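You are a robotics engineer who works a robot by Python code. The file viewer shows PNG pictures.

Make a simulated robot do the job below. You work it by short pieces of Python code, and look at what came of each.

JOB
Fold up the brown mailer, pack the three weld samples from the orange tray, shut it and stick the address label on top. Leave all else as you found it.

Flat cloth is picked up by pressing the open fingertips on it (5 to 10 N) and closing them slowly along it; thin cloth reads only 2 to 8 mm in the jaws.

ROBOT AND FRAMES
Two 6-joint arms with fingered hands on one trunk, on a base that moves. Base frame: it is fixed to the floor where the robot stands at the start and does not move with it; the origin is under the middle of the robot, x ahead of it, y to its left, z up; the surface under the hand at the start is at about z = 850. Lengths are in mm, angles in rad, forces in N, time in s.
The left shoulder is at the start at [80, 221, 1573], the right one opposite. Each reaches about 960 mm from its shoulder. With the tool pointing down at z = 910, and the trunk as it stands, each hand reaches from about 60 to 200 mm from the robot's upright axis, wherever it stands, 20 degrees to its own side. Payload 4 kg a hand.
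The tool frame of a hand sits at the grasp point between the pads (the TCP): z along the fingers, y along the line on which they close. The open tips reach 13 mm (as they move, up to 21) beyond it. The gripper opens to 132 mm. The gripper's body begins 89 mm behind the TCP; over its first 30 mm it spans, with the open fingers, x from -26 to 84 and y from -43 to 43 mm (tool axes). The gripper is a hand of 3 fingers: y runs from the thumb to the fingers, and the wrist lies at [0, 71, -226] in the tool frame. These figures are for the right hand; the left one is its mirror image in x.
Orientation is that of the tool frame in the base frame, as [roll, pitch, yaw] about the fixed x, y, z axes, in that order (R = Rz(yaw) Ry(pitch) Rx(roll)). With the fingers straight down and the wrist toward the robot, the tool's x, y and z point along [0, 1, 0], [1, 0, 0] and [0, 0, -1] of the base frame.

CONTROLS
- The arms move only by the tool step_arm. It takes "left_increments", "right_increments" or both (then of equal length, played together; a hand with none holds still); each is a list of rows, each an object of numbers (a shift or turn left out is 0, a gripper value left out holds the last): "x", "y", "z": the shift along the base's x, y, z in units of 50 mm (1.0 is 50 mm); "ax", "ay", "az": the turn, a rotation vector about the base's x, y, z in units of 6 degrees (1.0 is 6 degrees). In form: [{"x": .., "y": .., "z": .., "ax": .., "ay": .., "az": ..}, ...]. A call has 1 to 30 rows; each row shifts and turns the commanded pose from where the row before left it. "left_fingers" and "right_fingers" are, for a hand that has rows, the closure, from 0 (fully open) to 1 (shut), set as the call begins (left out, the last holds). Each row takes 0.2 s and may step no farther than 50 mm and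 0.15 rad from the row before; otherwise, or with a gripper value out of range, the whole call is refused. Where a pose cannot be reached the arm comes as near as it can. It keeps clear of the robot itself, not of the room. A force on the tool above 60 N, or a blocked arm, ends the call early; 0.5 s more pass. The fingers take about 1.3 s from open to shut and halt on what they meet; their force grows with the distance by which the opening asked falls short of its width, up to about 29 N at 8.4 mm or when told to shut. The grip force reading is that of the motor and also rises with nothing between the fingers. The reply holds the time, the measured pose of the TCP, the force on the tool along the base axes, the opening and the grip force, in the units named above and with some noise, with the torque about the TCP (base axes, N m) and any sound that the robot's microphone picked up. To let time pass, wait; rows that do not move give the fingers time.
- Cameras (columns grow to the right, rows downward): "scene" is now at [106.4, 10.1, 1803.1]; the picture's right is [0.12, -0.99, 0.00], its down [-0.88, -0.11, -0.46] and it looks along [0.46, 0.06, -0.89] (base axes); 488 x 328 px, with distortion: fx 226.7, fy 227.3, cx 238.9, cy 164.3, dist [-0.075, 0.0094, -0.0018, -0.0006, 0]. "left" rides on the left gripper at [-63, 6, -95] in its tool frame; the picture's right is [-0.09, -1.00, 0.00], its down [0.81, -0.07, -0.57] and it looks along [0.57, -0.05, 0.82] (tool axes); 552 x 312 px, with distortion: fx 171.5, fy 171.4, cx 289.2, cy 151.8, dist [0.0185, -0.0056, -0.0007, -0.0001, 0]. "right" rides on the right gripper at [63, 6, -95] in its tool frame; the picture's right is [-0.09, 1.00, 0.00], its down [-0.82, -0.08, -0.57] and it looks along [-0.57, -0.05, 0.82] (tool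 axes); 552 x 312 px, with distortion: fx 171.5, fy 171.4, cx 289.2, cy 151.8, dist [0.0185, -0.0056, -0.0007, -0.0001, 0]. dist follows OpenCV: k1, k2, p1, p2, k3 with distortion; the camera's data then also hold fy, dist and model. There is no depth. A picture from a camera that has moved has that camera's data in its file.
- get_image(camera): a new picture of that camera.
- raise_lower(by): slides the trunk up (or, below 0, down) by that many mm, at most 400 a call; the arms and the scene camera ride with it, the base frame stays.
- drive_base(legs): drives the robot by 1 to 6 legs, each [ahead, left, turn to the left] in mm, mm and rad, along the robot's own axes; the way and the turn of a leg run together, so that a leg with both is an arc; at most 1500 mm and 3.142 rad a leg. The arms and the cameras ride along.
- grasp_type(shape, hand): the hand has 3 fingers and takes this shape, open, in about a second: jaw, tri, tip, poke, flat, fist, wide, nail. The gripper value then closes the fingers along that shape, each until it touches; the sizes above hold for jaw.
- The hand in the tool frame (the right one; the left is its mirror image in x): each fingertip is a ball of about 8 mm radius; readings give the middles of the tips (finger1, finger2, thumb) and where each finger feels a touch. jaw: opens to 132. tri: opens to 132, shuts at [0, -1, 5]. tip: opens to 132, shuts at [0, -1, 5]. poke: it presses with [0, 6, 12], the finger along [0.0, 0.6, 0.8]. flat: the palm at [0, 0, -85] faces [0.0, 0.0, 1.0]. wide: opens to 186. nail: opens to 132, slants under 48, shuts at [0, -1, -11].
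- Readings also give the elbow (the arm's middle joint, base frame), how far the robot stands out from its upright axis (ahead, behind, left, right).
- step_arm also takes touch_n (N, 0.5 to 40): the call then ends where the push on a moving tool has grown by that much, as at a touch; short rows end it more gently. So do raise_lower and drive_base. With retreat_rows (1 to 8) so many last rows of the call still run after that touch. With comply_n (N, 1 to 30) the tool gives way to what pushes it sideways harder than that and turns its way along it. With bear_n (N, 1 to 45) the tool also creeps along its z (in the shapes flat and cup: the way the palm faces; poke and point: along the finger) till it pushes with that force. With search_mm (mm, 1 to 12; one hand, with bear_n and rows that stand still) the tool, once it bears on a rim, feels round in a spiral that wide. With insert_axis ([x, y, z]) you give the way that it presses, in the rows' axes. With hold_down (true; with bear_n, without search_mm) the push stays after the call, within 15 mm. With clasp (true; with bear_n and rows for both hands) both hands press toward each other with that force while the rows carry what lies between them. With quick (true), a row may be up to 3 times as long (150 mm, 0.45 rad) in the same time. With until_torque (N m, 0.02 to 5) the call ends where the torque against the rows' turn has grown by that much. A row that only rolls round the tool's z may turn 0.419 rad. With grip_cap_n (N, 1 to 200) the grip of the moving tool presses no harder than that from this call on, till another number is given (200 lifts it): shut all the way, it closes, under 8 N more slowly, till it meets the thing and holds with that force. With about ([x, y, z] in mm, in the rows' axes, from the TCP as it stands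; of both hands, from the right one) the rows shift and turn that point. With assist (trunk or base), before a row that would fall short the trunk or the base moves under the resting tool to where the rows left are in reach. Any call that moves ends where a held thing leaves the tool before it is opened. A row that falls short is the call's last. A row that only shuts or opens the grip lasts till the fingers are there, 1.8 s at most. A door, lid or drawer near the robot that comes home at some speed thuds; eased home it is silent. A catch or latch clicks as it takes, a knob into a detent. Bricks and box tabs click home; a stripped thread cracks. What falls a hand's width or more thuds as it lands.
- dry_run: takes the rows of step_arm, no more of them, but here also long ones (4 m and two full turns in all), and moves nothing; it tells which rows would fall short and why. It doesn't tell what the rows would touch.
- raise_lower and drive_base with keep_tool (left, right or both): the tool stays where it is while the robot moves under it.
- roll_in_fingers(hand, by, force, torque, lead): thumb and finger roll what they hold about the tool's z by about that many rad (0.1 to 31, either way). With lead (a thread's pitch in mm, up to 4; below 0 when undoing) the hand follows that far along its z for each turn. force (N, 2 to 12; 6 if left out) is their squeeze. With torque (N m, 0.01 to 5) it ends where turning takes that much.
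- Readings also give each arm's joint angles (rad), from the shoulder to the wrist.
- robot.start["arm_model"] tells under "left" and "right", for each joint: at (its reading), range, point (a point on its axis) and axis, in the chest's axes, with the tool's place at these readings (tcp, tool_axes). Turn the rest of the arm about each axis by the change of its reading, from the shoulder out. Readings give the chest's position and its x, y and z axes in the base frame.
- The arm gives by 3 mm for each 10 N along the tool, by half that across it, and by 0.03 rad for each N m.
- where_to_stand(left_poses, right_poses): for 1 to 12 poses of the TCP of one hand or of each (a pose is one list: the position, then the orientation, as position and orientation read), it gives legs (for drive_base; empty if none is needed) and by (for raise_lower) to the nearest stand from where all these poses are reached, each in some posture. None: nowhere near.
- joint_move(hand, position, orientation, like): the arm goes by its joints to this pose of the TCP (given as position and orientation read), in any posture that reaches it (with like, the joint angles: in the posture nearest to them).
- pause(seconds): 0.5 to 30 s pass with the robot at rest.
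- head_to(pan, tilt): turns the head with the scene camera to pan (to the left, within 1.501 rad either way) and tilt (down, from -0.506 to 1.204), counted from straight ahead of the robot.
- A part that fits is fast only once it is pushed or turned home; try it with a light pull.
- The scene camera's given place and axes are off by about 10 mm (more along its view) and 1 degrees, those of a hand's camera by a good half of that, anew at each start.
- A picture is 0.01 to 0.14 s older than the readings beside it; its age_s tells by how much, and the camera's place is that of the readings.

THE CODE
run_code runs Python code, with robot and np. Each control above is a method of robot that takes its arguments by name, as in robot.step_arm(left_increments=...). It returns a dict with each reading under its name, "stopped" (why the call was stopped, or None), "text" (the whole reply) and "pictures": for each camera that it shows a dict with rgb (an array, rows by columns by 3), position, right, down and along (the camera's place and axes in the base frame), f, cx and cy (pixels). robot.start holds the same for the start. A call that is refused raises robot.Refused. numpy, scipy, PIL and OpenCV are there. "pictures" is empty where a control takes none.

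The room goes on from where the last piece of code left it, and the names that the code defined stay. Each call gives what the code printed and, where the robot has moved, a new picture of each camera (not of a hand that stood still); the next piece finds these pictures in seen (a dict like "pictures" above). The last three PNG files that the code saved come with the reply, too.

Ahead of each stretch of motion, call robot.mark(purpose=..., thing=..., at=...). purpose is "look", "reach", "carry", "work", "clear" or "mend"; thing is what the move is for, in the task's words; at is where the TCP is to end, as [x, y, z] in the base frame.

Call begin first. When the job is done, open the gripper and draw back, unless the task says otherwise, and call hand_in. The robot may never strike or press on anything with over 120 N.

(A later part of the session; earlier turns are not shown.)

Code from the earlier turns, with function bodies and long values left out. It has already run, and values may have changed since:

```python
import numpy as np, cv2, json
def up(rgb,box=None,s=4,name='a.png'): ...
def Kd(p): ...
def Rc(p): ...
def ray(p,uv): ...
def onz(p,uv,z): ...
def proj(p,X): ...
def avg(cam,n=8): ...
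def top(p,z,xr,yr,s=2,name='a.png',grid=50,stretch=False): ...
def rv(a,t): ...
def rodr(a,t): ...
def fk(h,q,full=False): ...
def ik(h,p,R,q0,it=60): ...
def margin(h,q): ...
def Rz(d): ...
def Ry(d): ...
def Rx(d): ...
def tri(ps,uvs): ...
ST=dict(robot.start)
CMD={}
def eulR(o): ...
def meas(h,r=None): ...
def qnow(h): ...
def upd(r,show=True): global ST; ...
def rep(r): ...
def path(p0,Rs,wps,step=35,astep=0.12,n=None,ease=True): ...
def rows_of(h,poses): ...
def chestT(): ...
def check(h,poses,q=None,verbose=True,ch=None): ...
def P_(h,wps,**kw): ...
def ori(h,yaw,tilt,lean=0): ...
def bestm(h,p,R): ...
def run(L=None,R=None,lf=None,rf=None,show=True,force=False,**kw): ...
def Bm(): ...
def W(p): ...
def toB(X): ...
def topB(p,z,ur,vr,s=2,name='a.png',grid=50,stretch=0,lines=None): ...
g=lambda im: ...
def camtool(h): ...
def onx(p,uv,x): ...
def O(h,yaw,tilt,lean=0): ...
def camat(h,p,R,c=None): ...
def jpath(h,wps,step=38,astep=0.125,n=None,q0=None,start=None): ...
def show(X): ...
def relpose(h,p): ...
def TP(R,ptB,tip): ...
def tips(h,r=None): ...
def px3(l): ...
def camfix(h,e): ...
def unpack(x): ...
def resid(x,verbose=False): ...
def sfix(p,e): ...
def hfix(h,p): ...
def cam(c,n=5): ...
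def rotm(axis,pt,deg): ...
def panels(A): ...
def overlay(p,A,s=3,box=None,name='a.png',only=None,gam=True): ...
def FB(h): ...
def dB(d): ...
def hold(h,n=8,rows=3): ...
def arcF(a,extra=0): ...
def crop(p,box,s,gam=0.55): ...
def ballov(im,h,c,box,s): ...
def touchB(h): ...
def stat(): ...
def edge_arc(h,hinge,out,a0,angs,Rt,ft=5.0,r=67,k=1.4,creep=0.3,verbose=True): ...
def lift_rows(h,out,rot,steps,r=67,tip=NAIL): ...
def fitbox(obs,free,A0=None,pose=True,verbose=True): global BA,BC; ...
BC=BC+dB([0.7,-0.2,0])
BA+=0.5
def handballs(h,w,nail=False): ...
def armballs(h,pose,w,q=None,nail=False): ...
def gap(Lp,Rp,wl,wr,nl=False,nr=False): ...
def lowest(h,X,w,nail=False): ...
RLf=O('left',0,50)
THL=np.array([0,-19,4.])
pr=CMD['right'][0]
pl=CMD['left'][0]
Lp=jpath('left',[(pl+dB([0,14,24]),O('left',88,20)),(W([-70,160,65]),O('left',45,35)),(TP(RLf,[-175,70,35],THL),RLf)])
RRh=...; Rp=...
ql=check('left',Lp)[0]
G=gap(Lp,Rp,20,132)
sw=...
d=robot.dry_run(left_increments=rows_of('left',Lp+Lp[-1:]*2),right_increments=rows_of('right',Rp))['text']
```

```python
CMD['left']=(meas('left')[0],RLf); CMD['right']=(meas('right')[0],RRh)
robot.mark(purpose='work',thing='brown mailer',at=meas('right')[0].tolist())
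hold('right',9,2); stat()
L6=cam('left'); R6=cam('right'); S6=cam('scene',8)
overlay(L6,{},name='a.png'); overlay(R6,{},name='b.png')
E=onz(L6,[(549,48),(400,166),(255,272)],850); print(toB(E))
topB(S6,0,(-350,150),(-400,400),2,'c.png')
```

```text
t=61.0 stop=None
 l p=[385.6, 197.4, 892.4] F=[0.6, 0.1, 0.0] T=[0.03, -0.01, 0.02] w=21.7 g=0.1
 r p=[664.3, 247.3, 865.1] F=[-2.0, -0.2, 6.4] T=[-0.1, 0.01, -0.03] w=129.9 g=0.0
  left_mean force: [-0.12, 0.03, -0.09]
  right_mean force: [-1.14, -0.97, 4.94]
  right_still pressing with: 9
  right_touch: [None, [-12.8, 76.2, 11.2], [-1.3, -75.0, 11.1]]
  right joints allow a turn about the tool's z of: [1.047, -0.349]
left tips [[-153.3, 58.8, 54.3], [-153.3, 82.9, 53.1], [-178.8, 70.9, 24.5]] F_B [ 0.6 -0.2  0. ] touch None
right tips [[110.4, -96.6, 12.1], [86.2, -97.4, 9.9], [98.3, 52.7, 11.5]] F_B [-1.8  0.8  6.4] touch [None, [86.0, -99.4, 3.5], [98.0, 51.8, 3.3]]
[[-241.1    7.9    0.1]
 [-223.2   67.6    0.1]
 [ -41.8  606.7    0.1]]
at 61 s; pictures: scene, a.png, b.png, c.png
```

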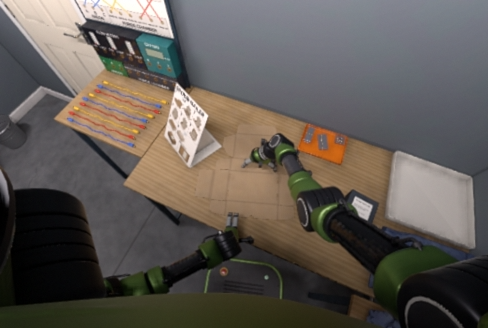

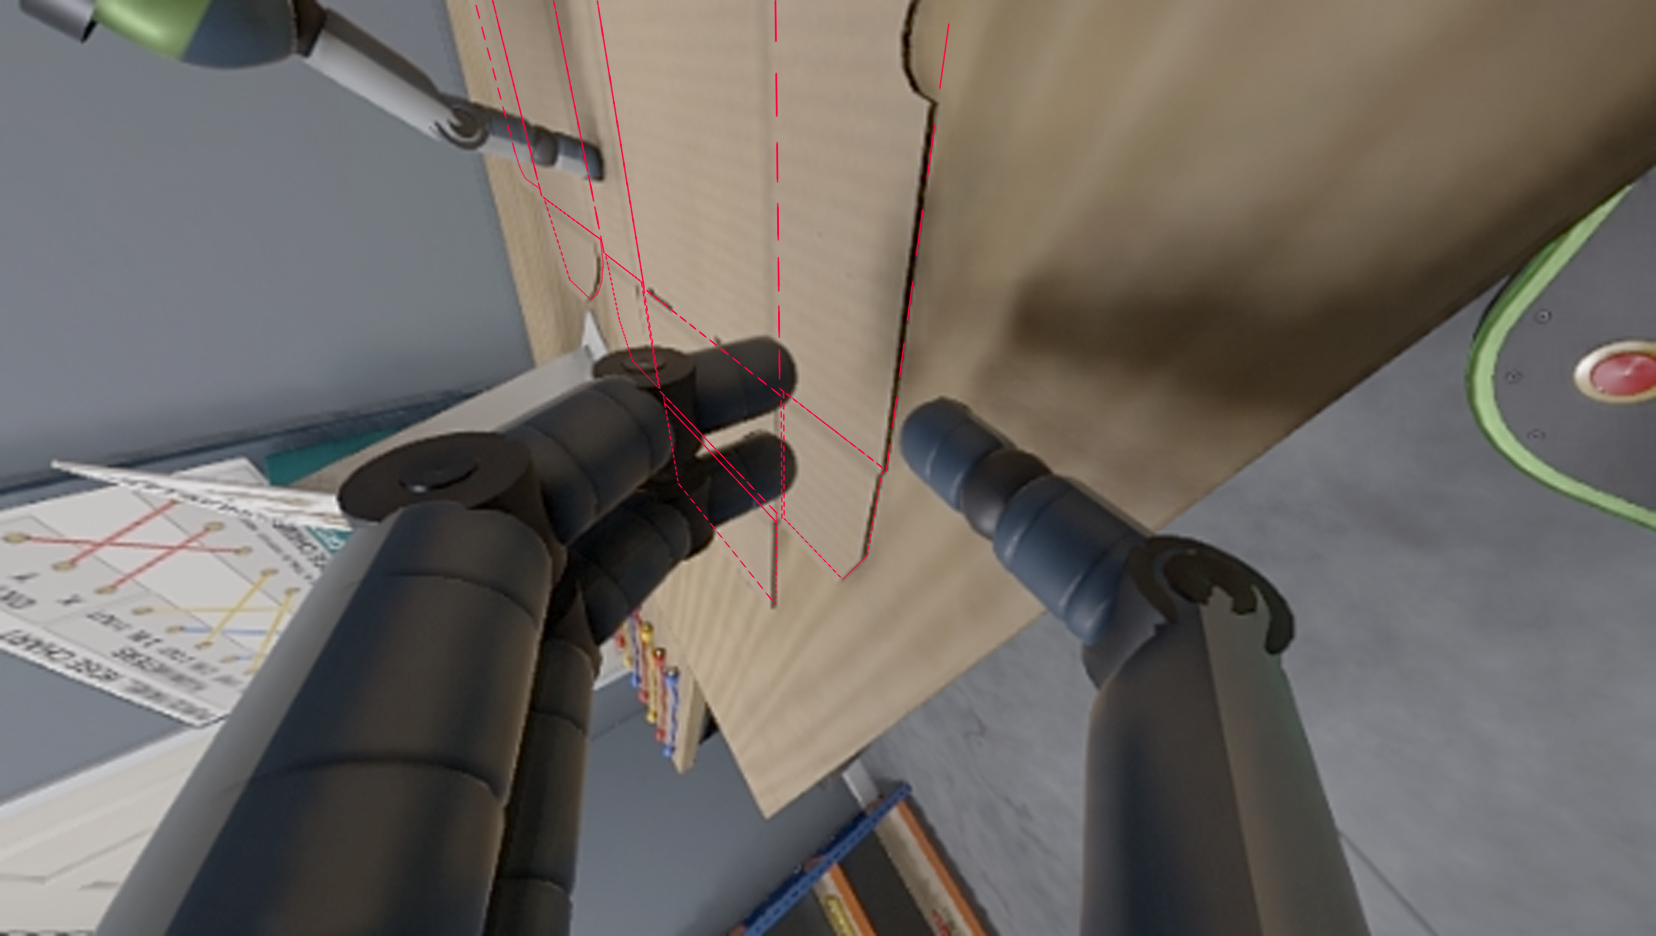

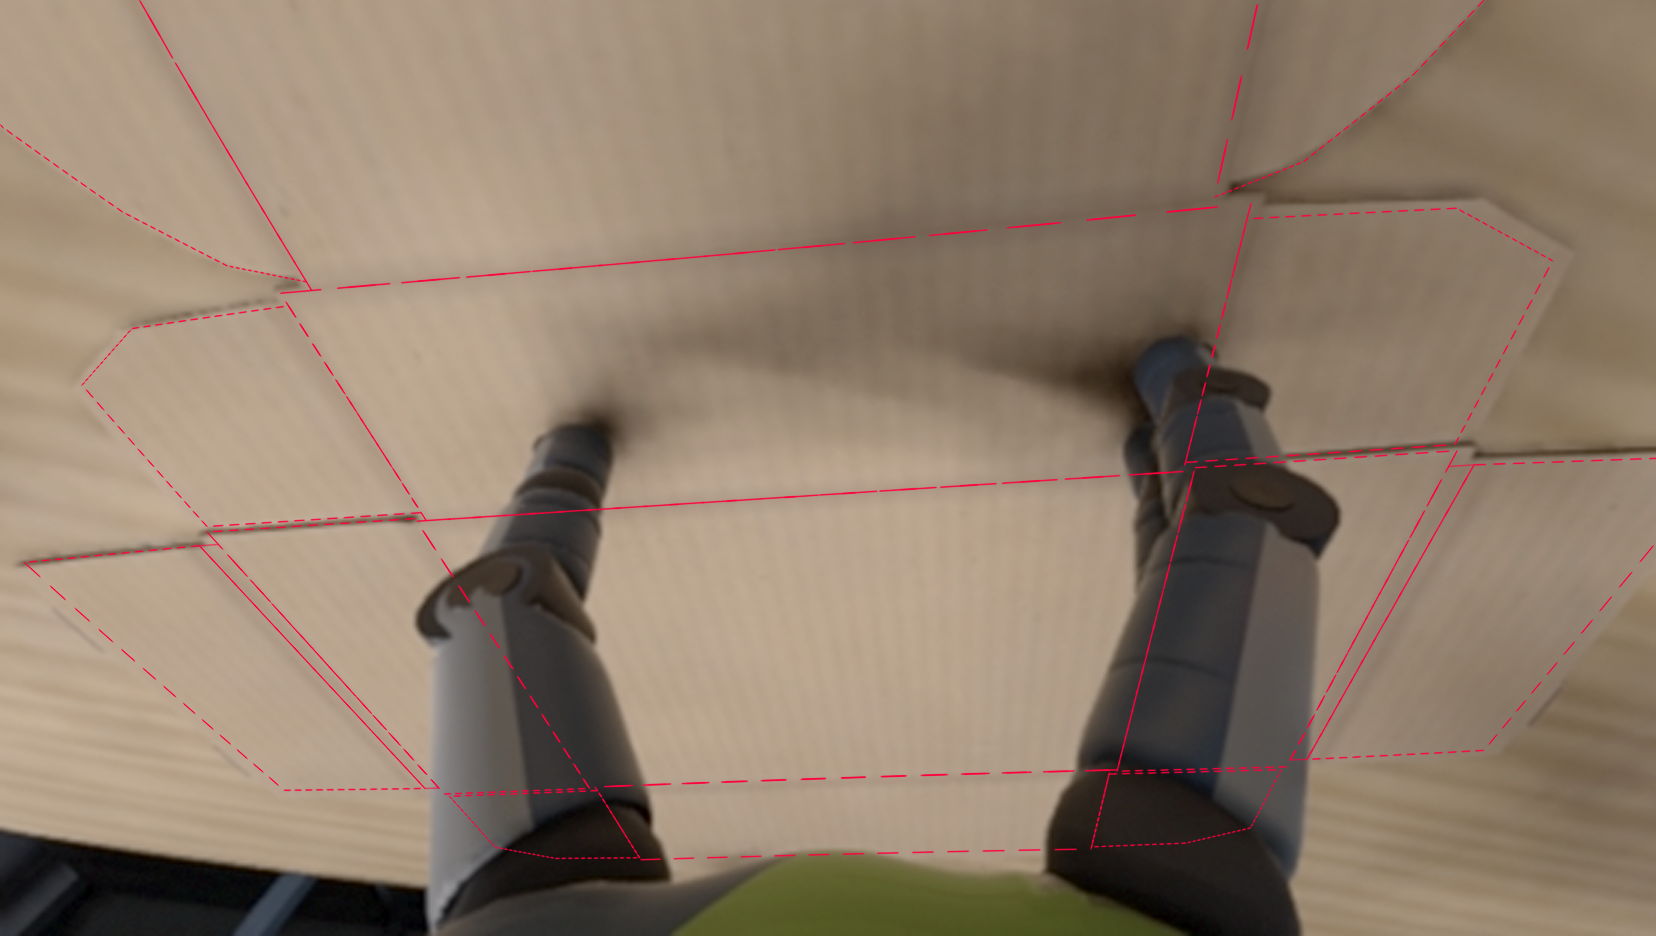

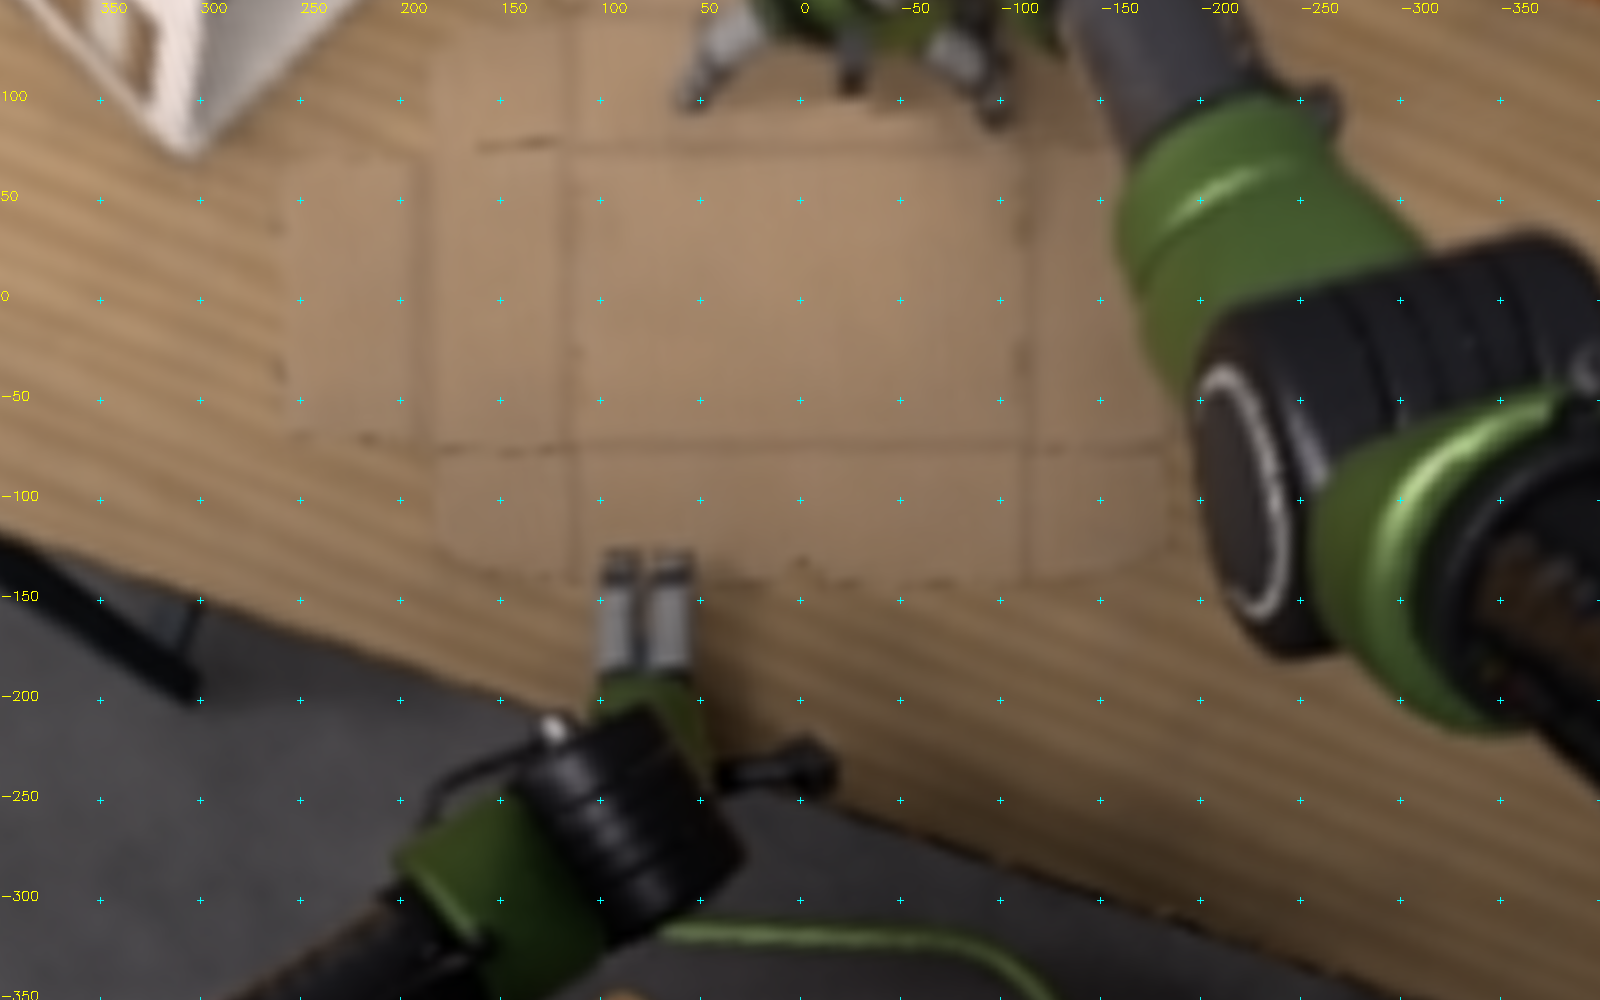

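```python
pR0=meas('right')[0]
robot.mark(purpose='carry',thing='brown mailer',at=(pR0+dB([-118,0,0])).tolist())
r=upd(robot.drive_base(legs=[[-118,0,0]]))
print(r['robot x, y, heading'])
sh=meas('right')[0]-pR0; sh[2]=0; print(sh)
BC=BC+sh
CMD['left']=(meas('left')[0],RLf); CMD['right']=(meas('right')[0],RRh); stat()
L6=cam('left'); R6=cam('right'); S6=cam('scene',8)
overlay(L6,{},name='a.png'); overlay(R6,{},name='b.png')
topB(S6,0,(-250,400),(-400,400),2,'c.png')
```

```text
t=63.3 stop=None
 l p=[282.5, 144.2, 891.3] F=[0.7, 0.2, -0.1] T=[0.02, 0.03, -0.01] w=21.7 g=0.1
 r p=[560.5, 194.6, 863.6] F=[0.0, 0.5, 4.9] T=[0.04, 0.06, 0.01] w=131.1 g=0.1
  right_touch: [None, [-12.0, 75.4, 11.3], [-0.8, -75.5, 10.7]]
[27.8, -70.6, 0.478]
[-103.8  -52.7    0. ]
left tips [[-152.9, 58.1, 53.2], [-152.9, 82.2, 52.0], [-178.5, 70.1, 23.4]] F_B [ 0.7 -0.2 -0.1] touch None
right tips [[110.7, -96.6, 10.6], [86.6, -97.5, 8.5], [98.4, 53.5, 7.9]] F_B [0.2 0.4 4.9] touch [None, [87.2, -98.7, 2.1], [98.1, 52.2, 2.2]]
at 63 s; pictures: scene, right, left, a.png, b.png, c.png
```

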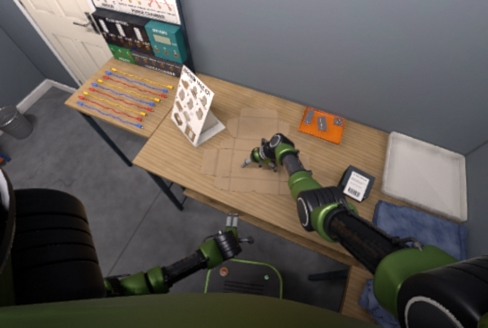

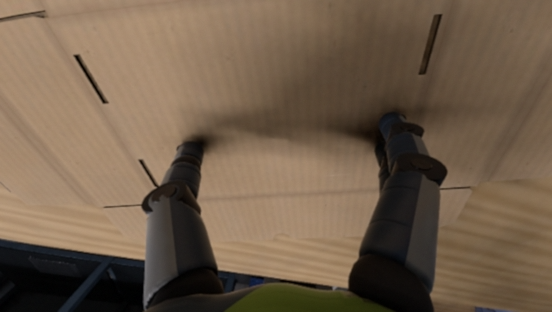

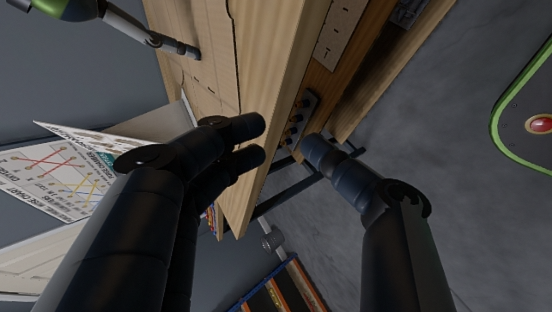

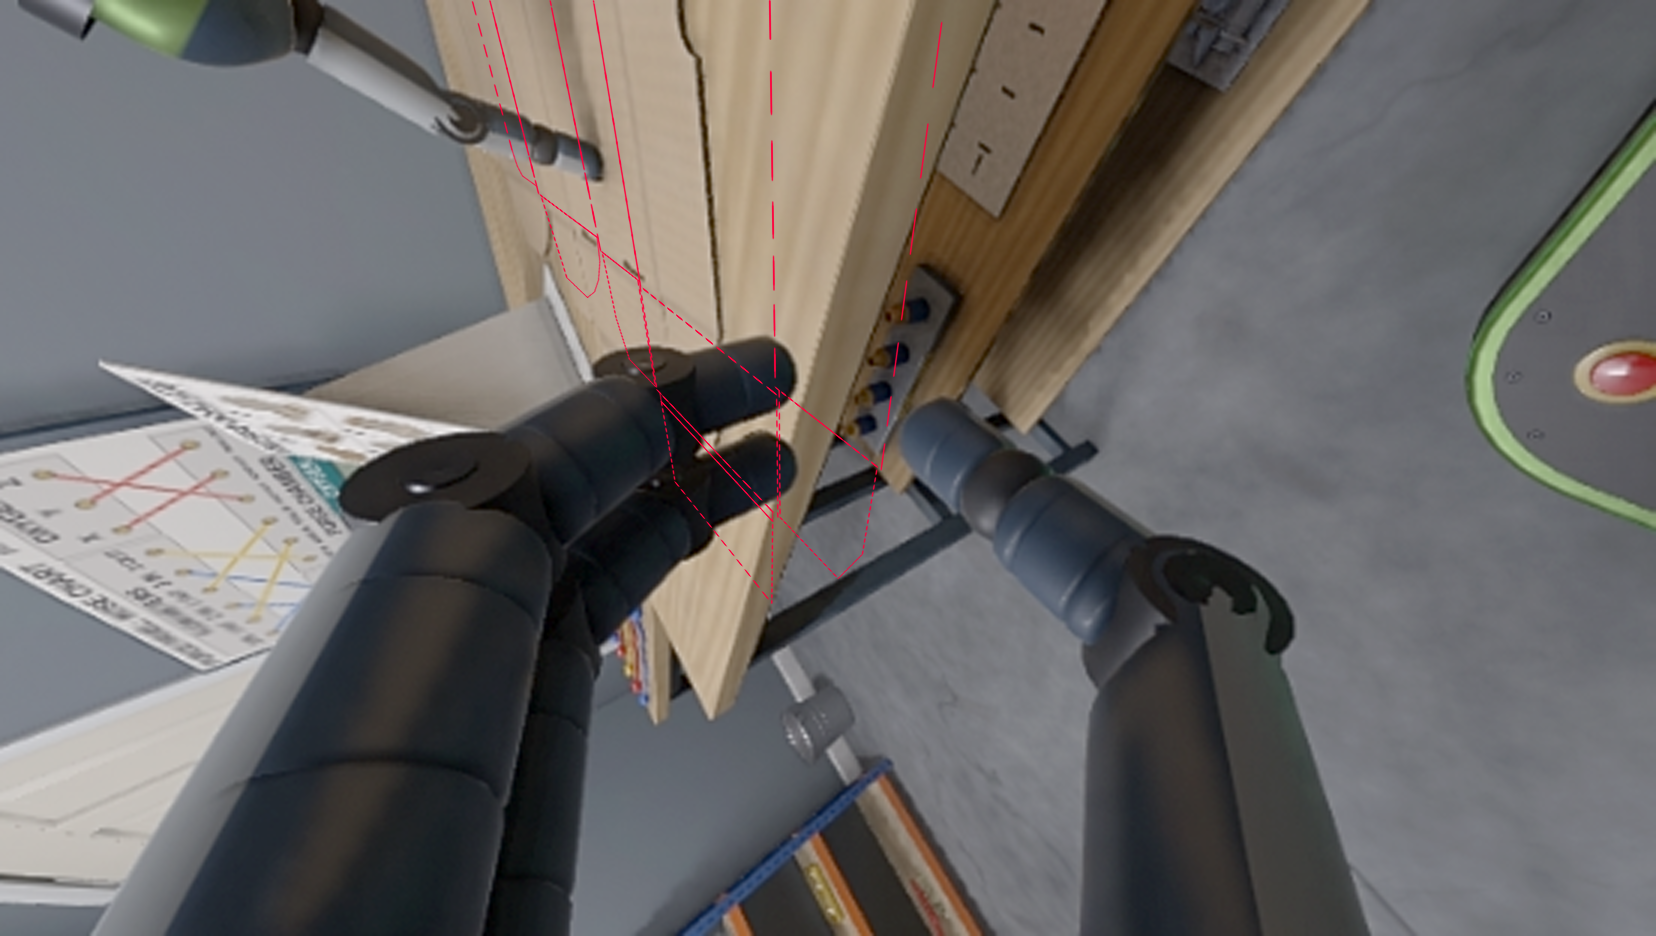

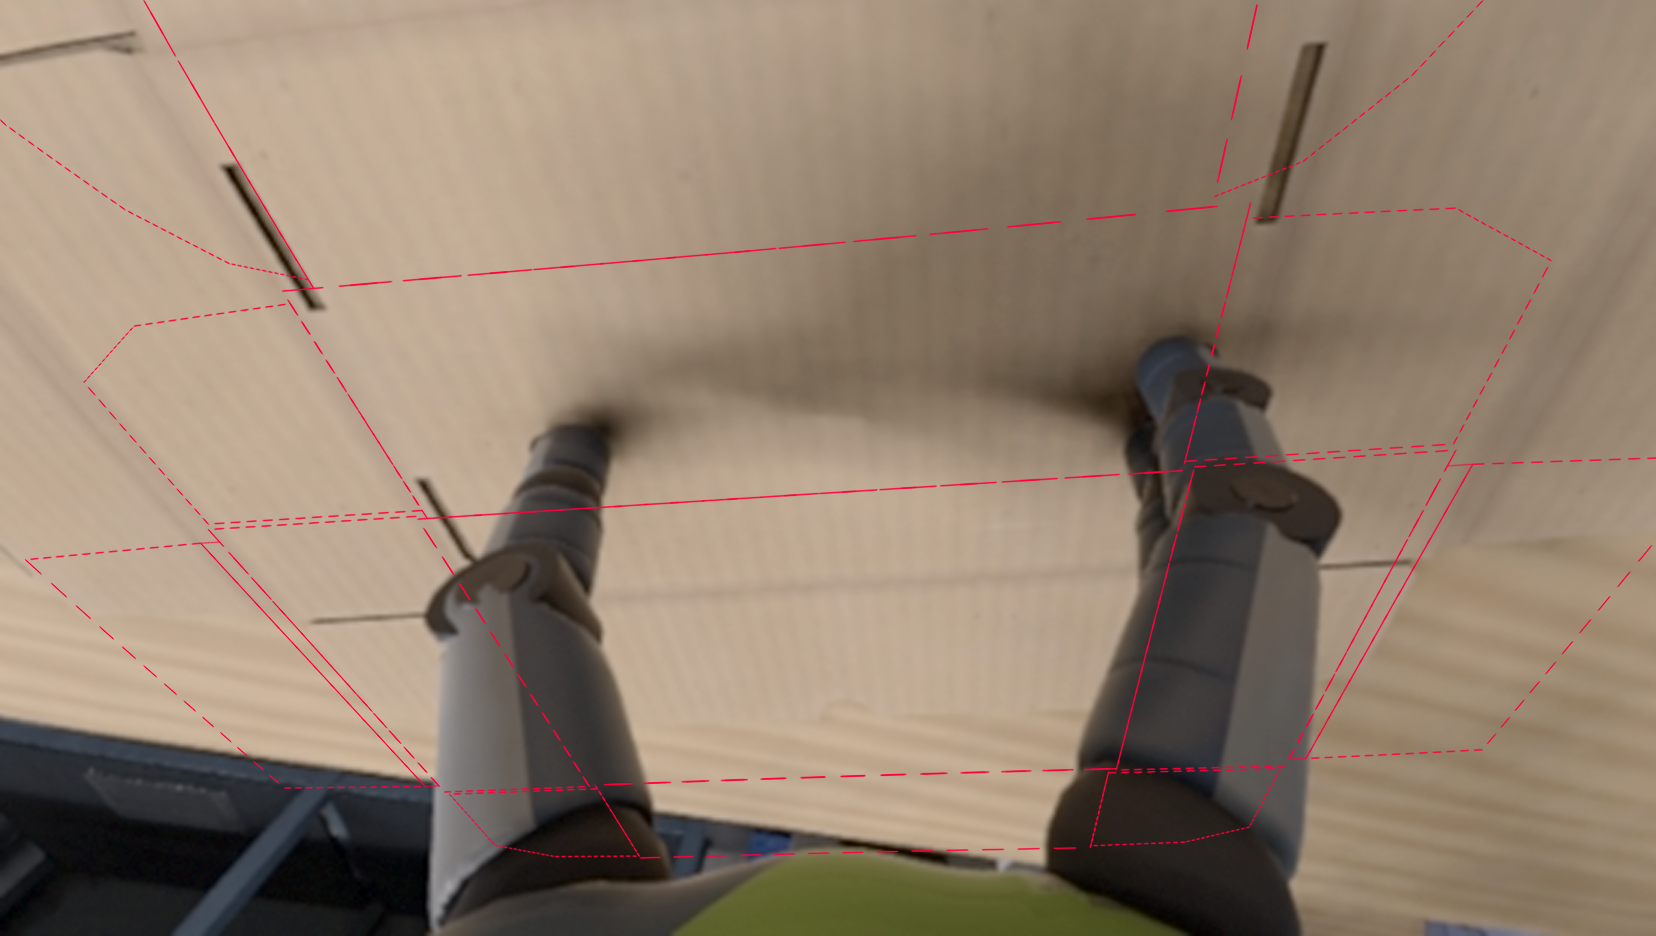

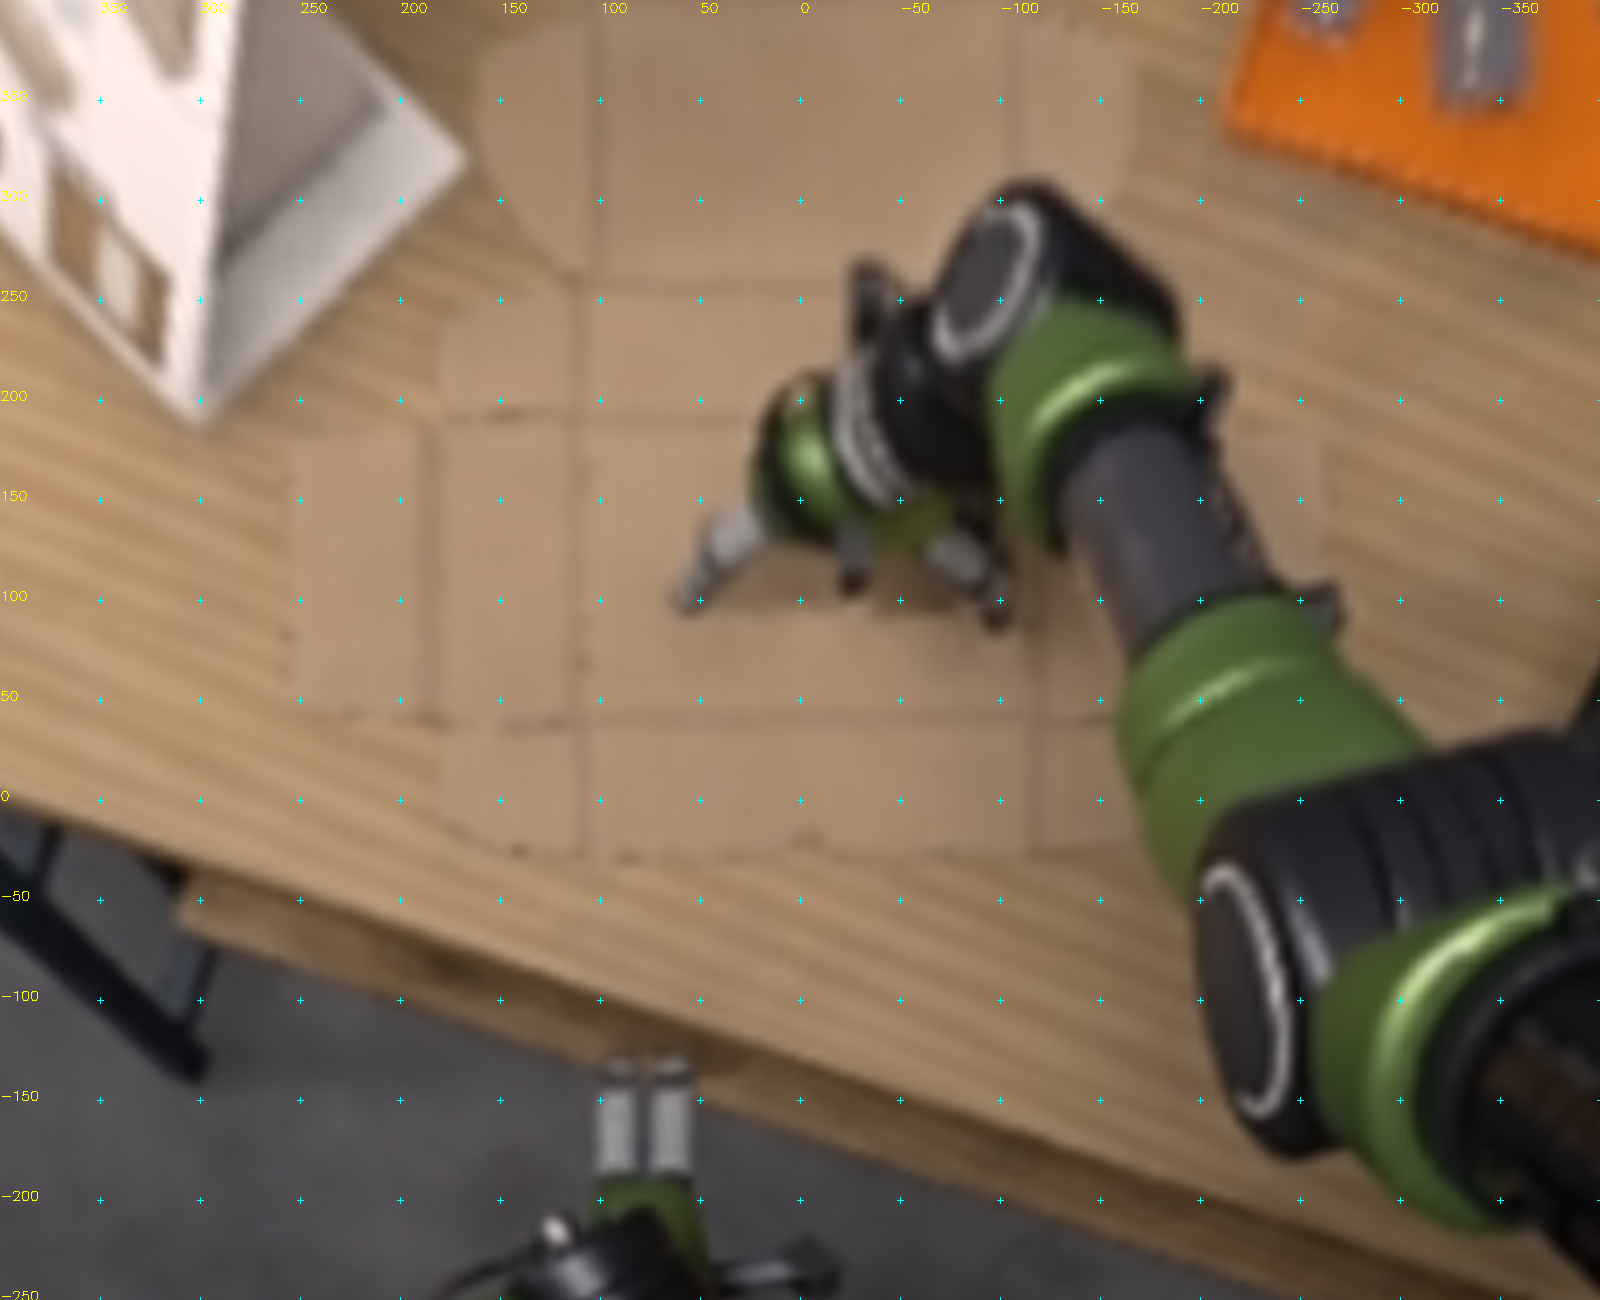

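```python
BC=BC-sh
x=fitbox([(R6,'base',(54.3,109.3),(228,166)),(R6,'base',(24.1,109.3),(319,308)),(R6,'base',(-24.1,109.3),(423,480)),(R6,'base',(54.3,-109.3),(1314,43)),(R6,'base',(24.1,-109.3),(1265,222)),(R6,'base',(-76.7,179.3),(312,622)),(R6,'base',(-76.7,-179.3),(1412,562))],[])
def applyfit(x):
    global BC,BA
    BC=BC+dB([x[0],x[1],0]); BA+=x[2]
applyfit(x); stat()
p=CMD['right'][0]
robot.mark(purpose='carry',thing='brown mailer',at=(p+dB([-115,0,0])).tolist())
r=run(R=[(p,RRh)]*2+P_('right',[(p+dB([-16,0,0]),RRh)],step=4),bear_n=20,hold_down=True); stat()
R6=cam('right'); overlay(R6,{},name='b.png')
```

```text
shift [-2.3 -0.7  0.2] {} res [ 2.4 -0.5  1.  -0.2  0.9 -1.3 -1.7  0.1 -1.  -0.8 -0.5 -1.1 -0.8 -1.4]
left tips [[-266.6, 64.9, 53.2], [-266.5, 89.0, 52.0], [-292.2, 77.1, 23.4]] F_B [ 0.7 -0.2 -0.1] touch None
right tips [[-3.7, -90.7, 10.6], [-27.8, -91.6, 8.5], [-15.3, 59.4, 7.9]] F_B [0.2 0.4 4.9] touch [None, [-27.2, -92.8, 2.1], [-15.7, 58.1, 2.2]]
t=65.0 stop=None
 l p=[282.5, 144.4, 891.3] F=[0.5, 0.8, 0.3] T=[-0.02, -0.01, -0.01] w=21.7 g=0.1
 r p=[553.4, 192.6, 864.4] F=[6.4, 2.4, 17.3] T=[-0.09, 0.03, 0.03] w=130.6 g=0.1
  right_still pressing with: 20
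  right_touch: [None, [-15.4, 80.0, 9.7], [-0.6, -76.1, 9.8]]
  right joints allow a turn about the tool's z of: [1.047, -0.349]
   right off [6.8 5.9 0.8] rot [-0.2 -0.7 -0.1]
left tips [[-266.6, 65.1, 53.2], [-266.4, 89.2, 52.0], [-292.0, 77.3, 23.4]] F_B [0.8 0.4 0.3] touch None
right tips [[-11.0, -89.0, 11.4], [-35.3, -92.7, 9.7], [-22.2, 59.4, 10.3]] F_B [ 6.7 -1.1 17.3] touch [None, [-38.0, -95.5, 3.8], [-22.4, 60.5, 4.0]]
at 65 s; pictures: scene, right, b.png
```

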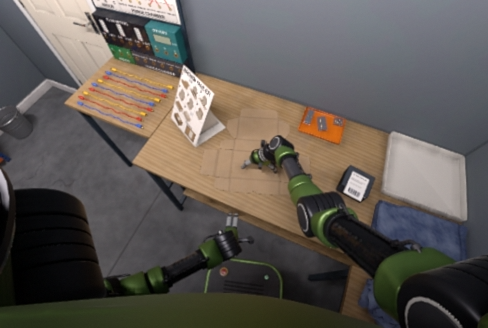

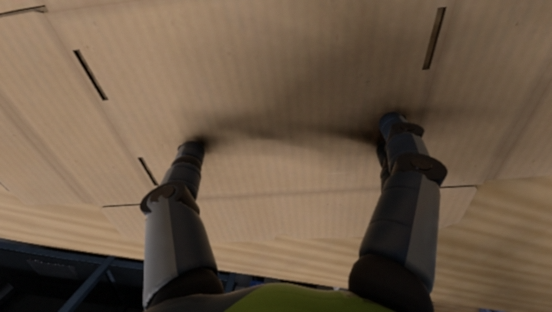

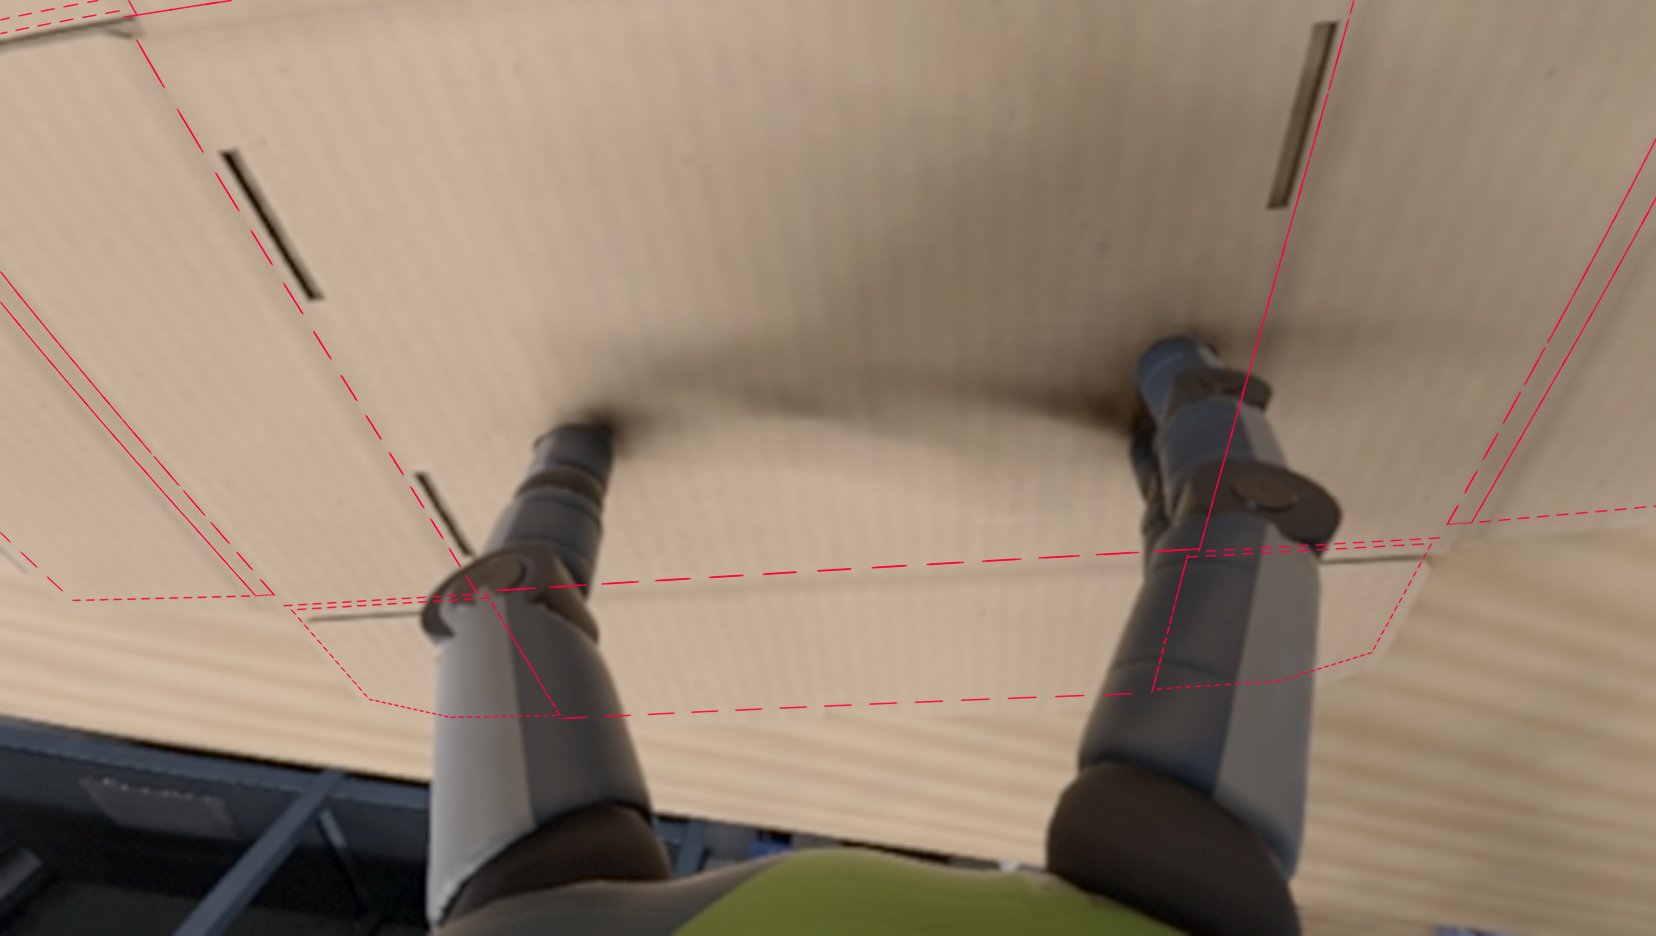

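```python
p=meas('right')[0]; CMD['right']=(p,RRh); pR1=p.copy()
r=run(R=P_('right',[(p+dB([-60,0,0]),RRh)],step=10),bear_n=18,hold_down=True); stat()
sh=meas('right')[0]-pR1; sh[2]=0; BC=BC+sh+dB([-5,0,0])
R6=cam('right'); overlay(R6,{},name='b.png')
```

```text
t=66.8 stop=None
 l p=[282.5, 144.2, 891.3] F=[-0.2, 0.7, 0.4] T=[0.02, 0.02, 0.03] w=21.7 g=0.1
 r p=[503.7, 163.8, 864.6] F=[7.0, 4.7, 22.4] T=[-0.17, -0.07, 0.09] w=131.4 g=0.0
  right_still pressing with: 18
  right_touch: [None, [-15.8, 79.1, 11.5], [-1.7, -76.5, 10.8]]
  right joints allow a turn about the tool's z of: [1.047, -1.571]
   right off [2.4 0.9 0.2] rot [-0.4 -1.1  0.1]
left tips [[-266.6, 64.9, 53.2], [-266.5, 89.0, 52.0], [-292.2, 77.1, 23.4]] F_B [0.2 0.7 0.4] touch None
right tips [[-68.1, -89.4, 12.3], [-92.3, -90.8, 9.8], [-79.9, 59.4, 9.5]] F_B [ 8.4  0.6 22.4] touch [None, [-95.3, -95.2, 2.7], [-81.0, 60.4, 2.5]]
at 67 s; pictures: scene, right, b.png
```

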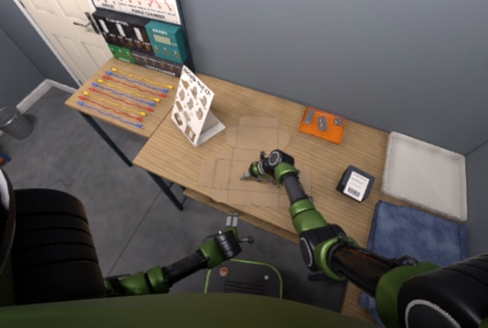

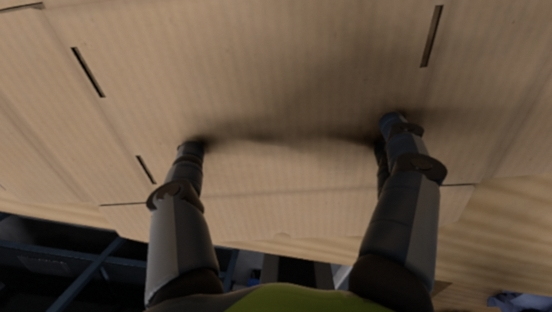

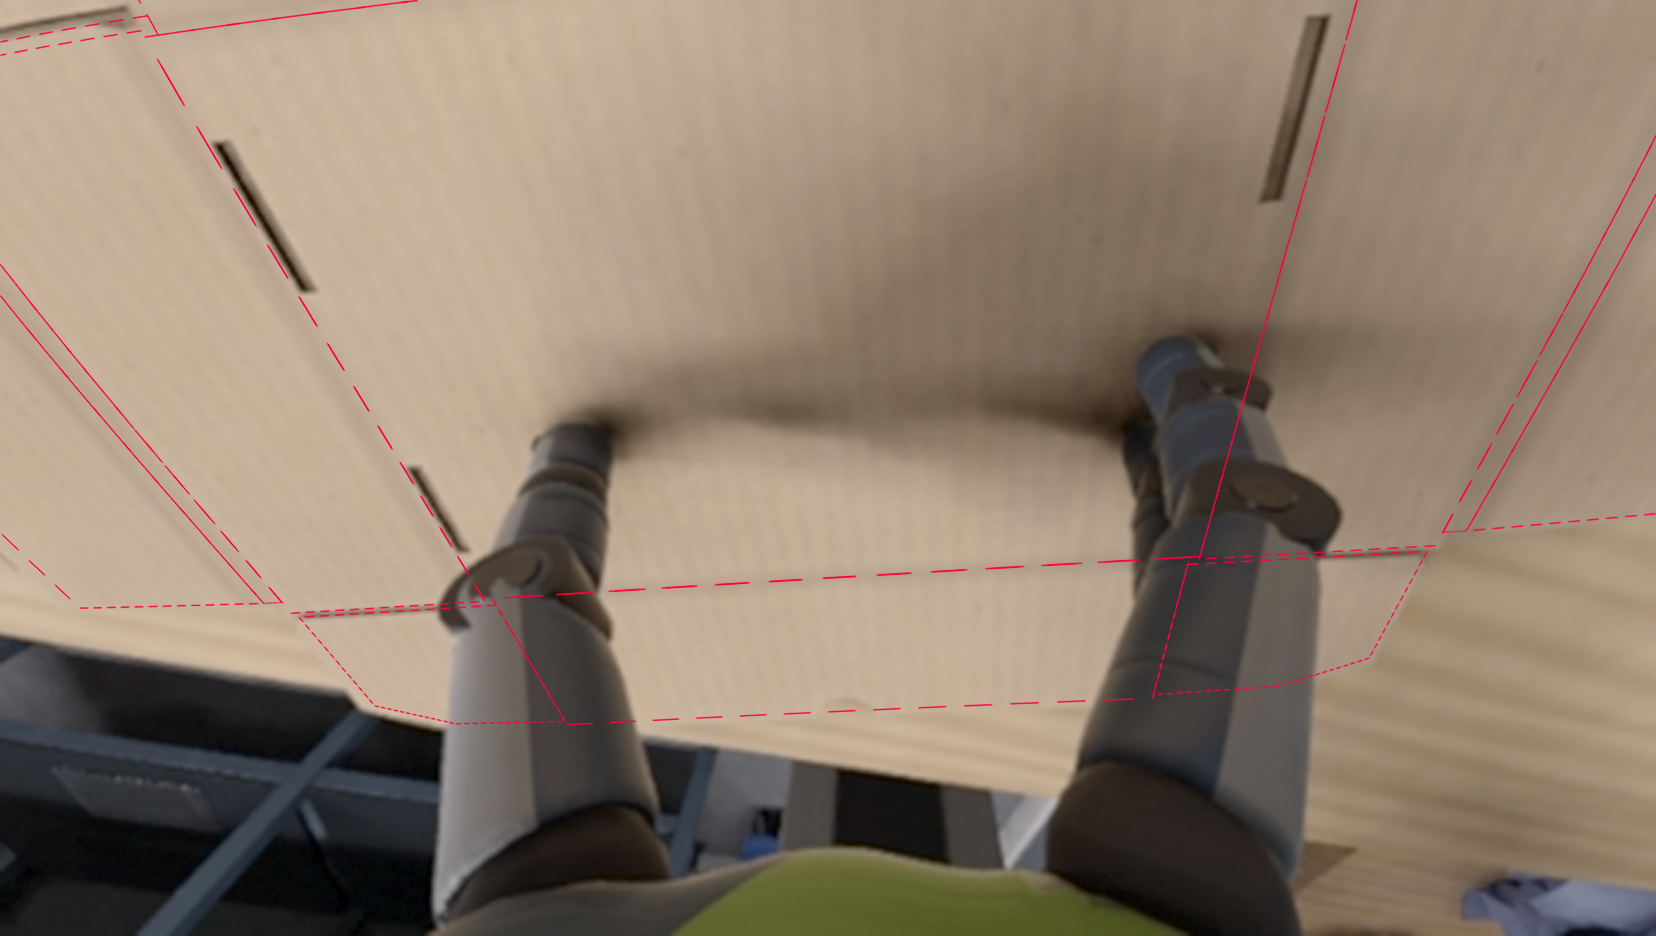

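```python
p=meas('right')[0]; CMD['right']=(p,RRh); pR1=p.copy()
r=run(R=P_('right',[(p+dB([-55,0,0]),RRh)],step=10),bear_n=17,hold_down=True); stat()
sh=meas('right')[0]-pR1; sh[2]=0; BC=BC+sh
R6=cam('right'); overlay(R6,{},name='b.png'); L6=cam('left'); overlay(L6,{},name='a.png')
```

```text
t=68.5 stop=None
 l p=[282.4, 144.2, 891.5] F=[-0.5, -0.2, -0.8] T=[0.02, 0.01, 0.02] w=21.7 g=0.0
 r p=[453.7, 134.5, 863.5] F=[6.7, 5.0, 22.7] T=[-0.17, -0.04, 0.04] w=130.9 g=0.0
  right_still pressing with: 17
  right_touch: [None, [-15.5, 78.5, 10.5], [-1.1, -75.4, 10.0]]
  right joints allow a turn about the tool's z of: [0.873, -5.061]
   right off [-2.2 -2.1 -1.1] rot [-0.5 -0.8  0.2]
left tips [[-204.3, 65.4, 53.4], [-204.2, 89.5, 52.2], [-229.8, 77.6, 23.6]] F_B [-0.5  0.1 -0.8] touch None
right tips [[-63.5, -89.6, 11.0], [-88.6, -89.9, 8.4], [-75.5, 59.2, 8.6]] F_B [ 8.3  1.  22.7] touch [None, [-90.6, -94.8, 2.6], [-76.2, 59.1, 2.4]]
at 69 s; pictures: scene, right, b.png, a.png
```

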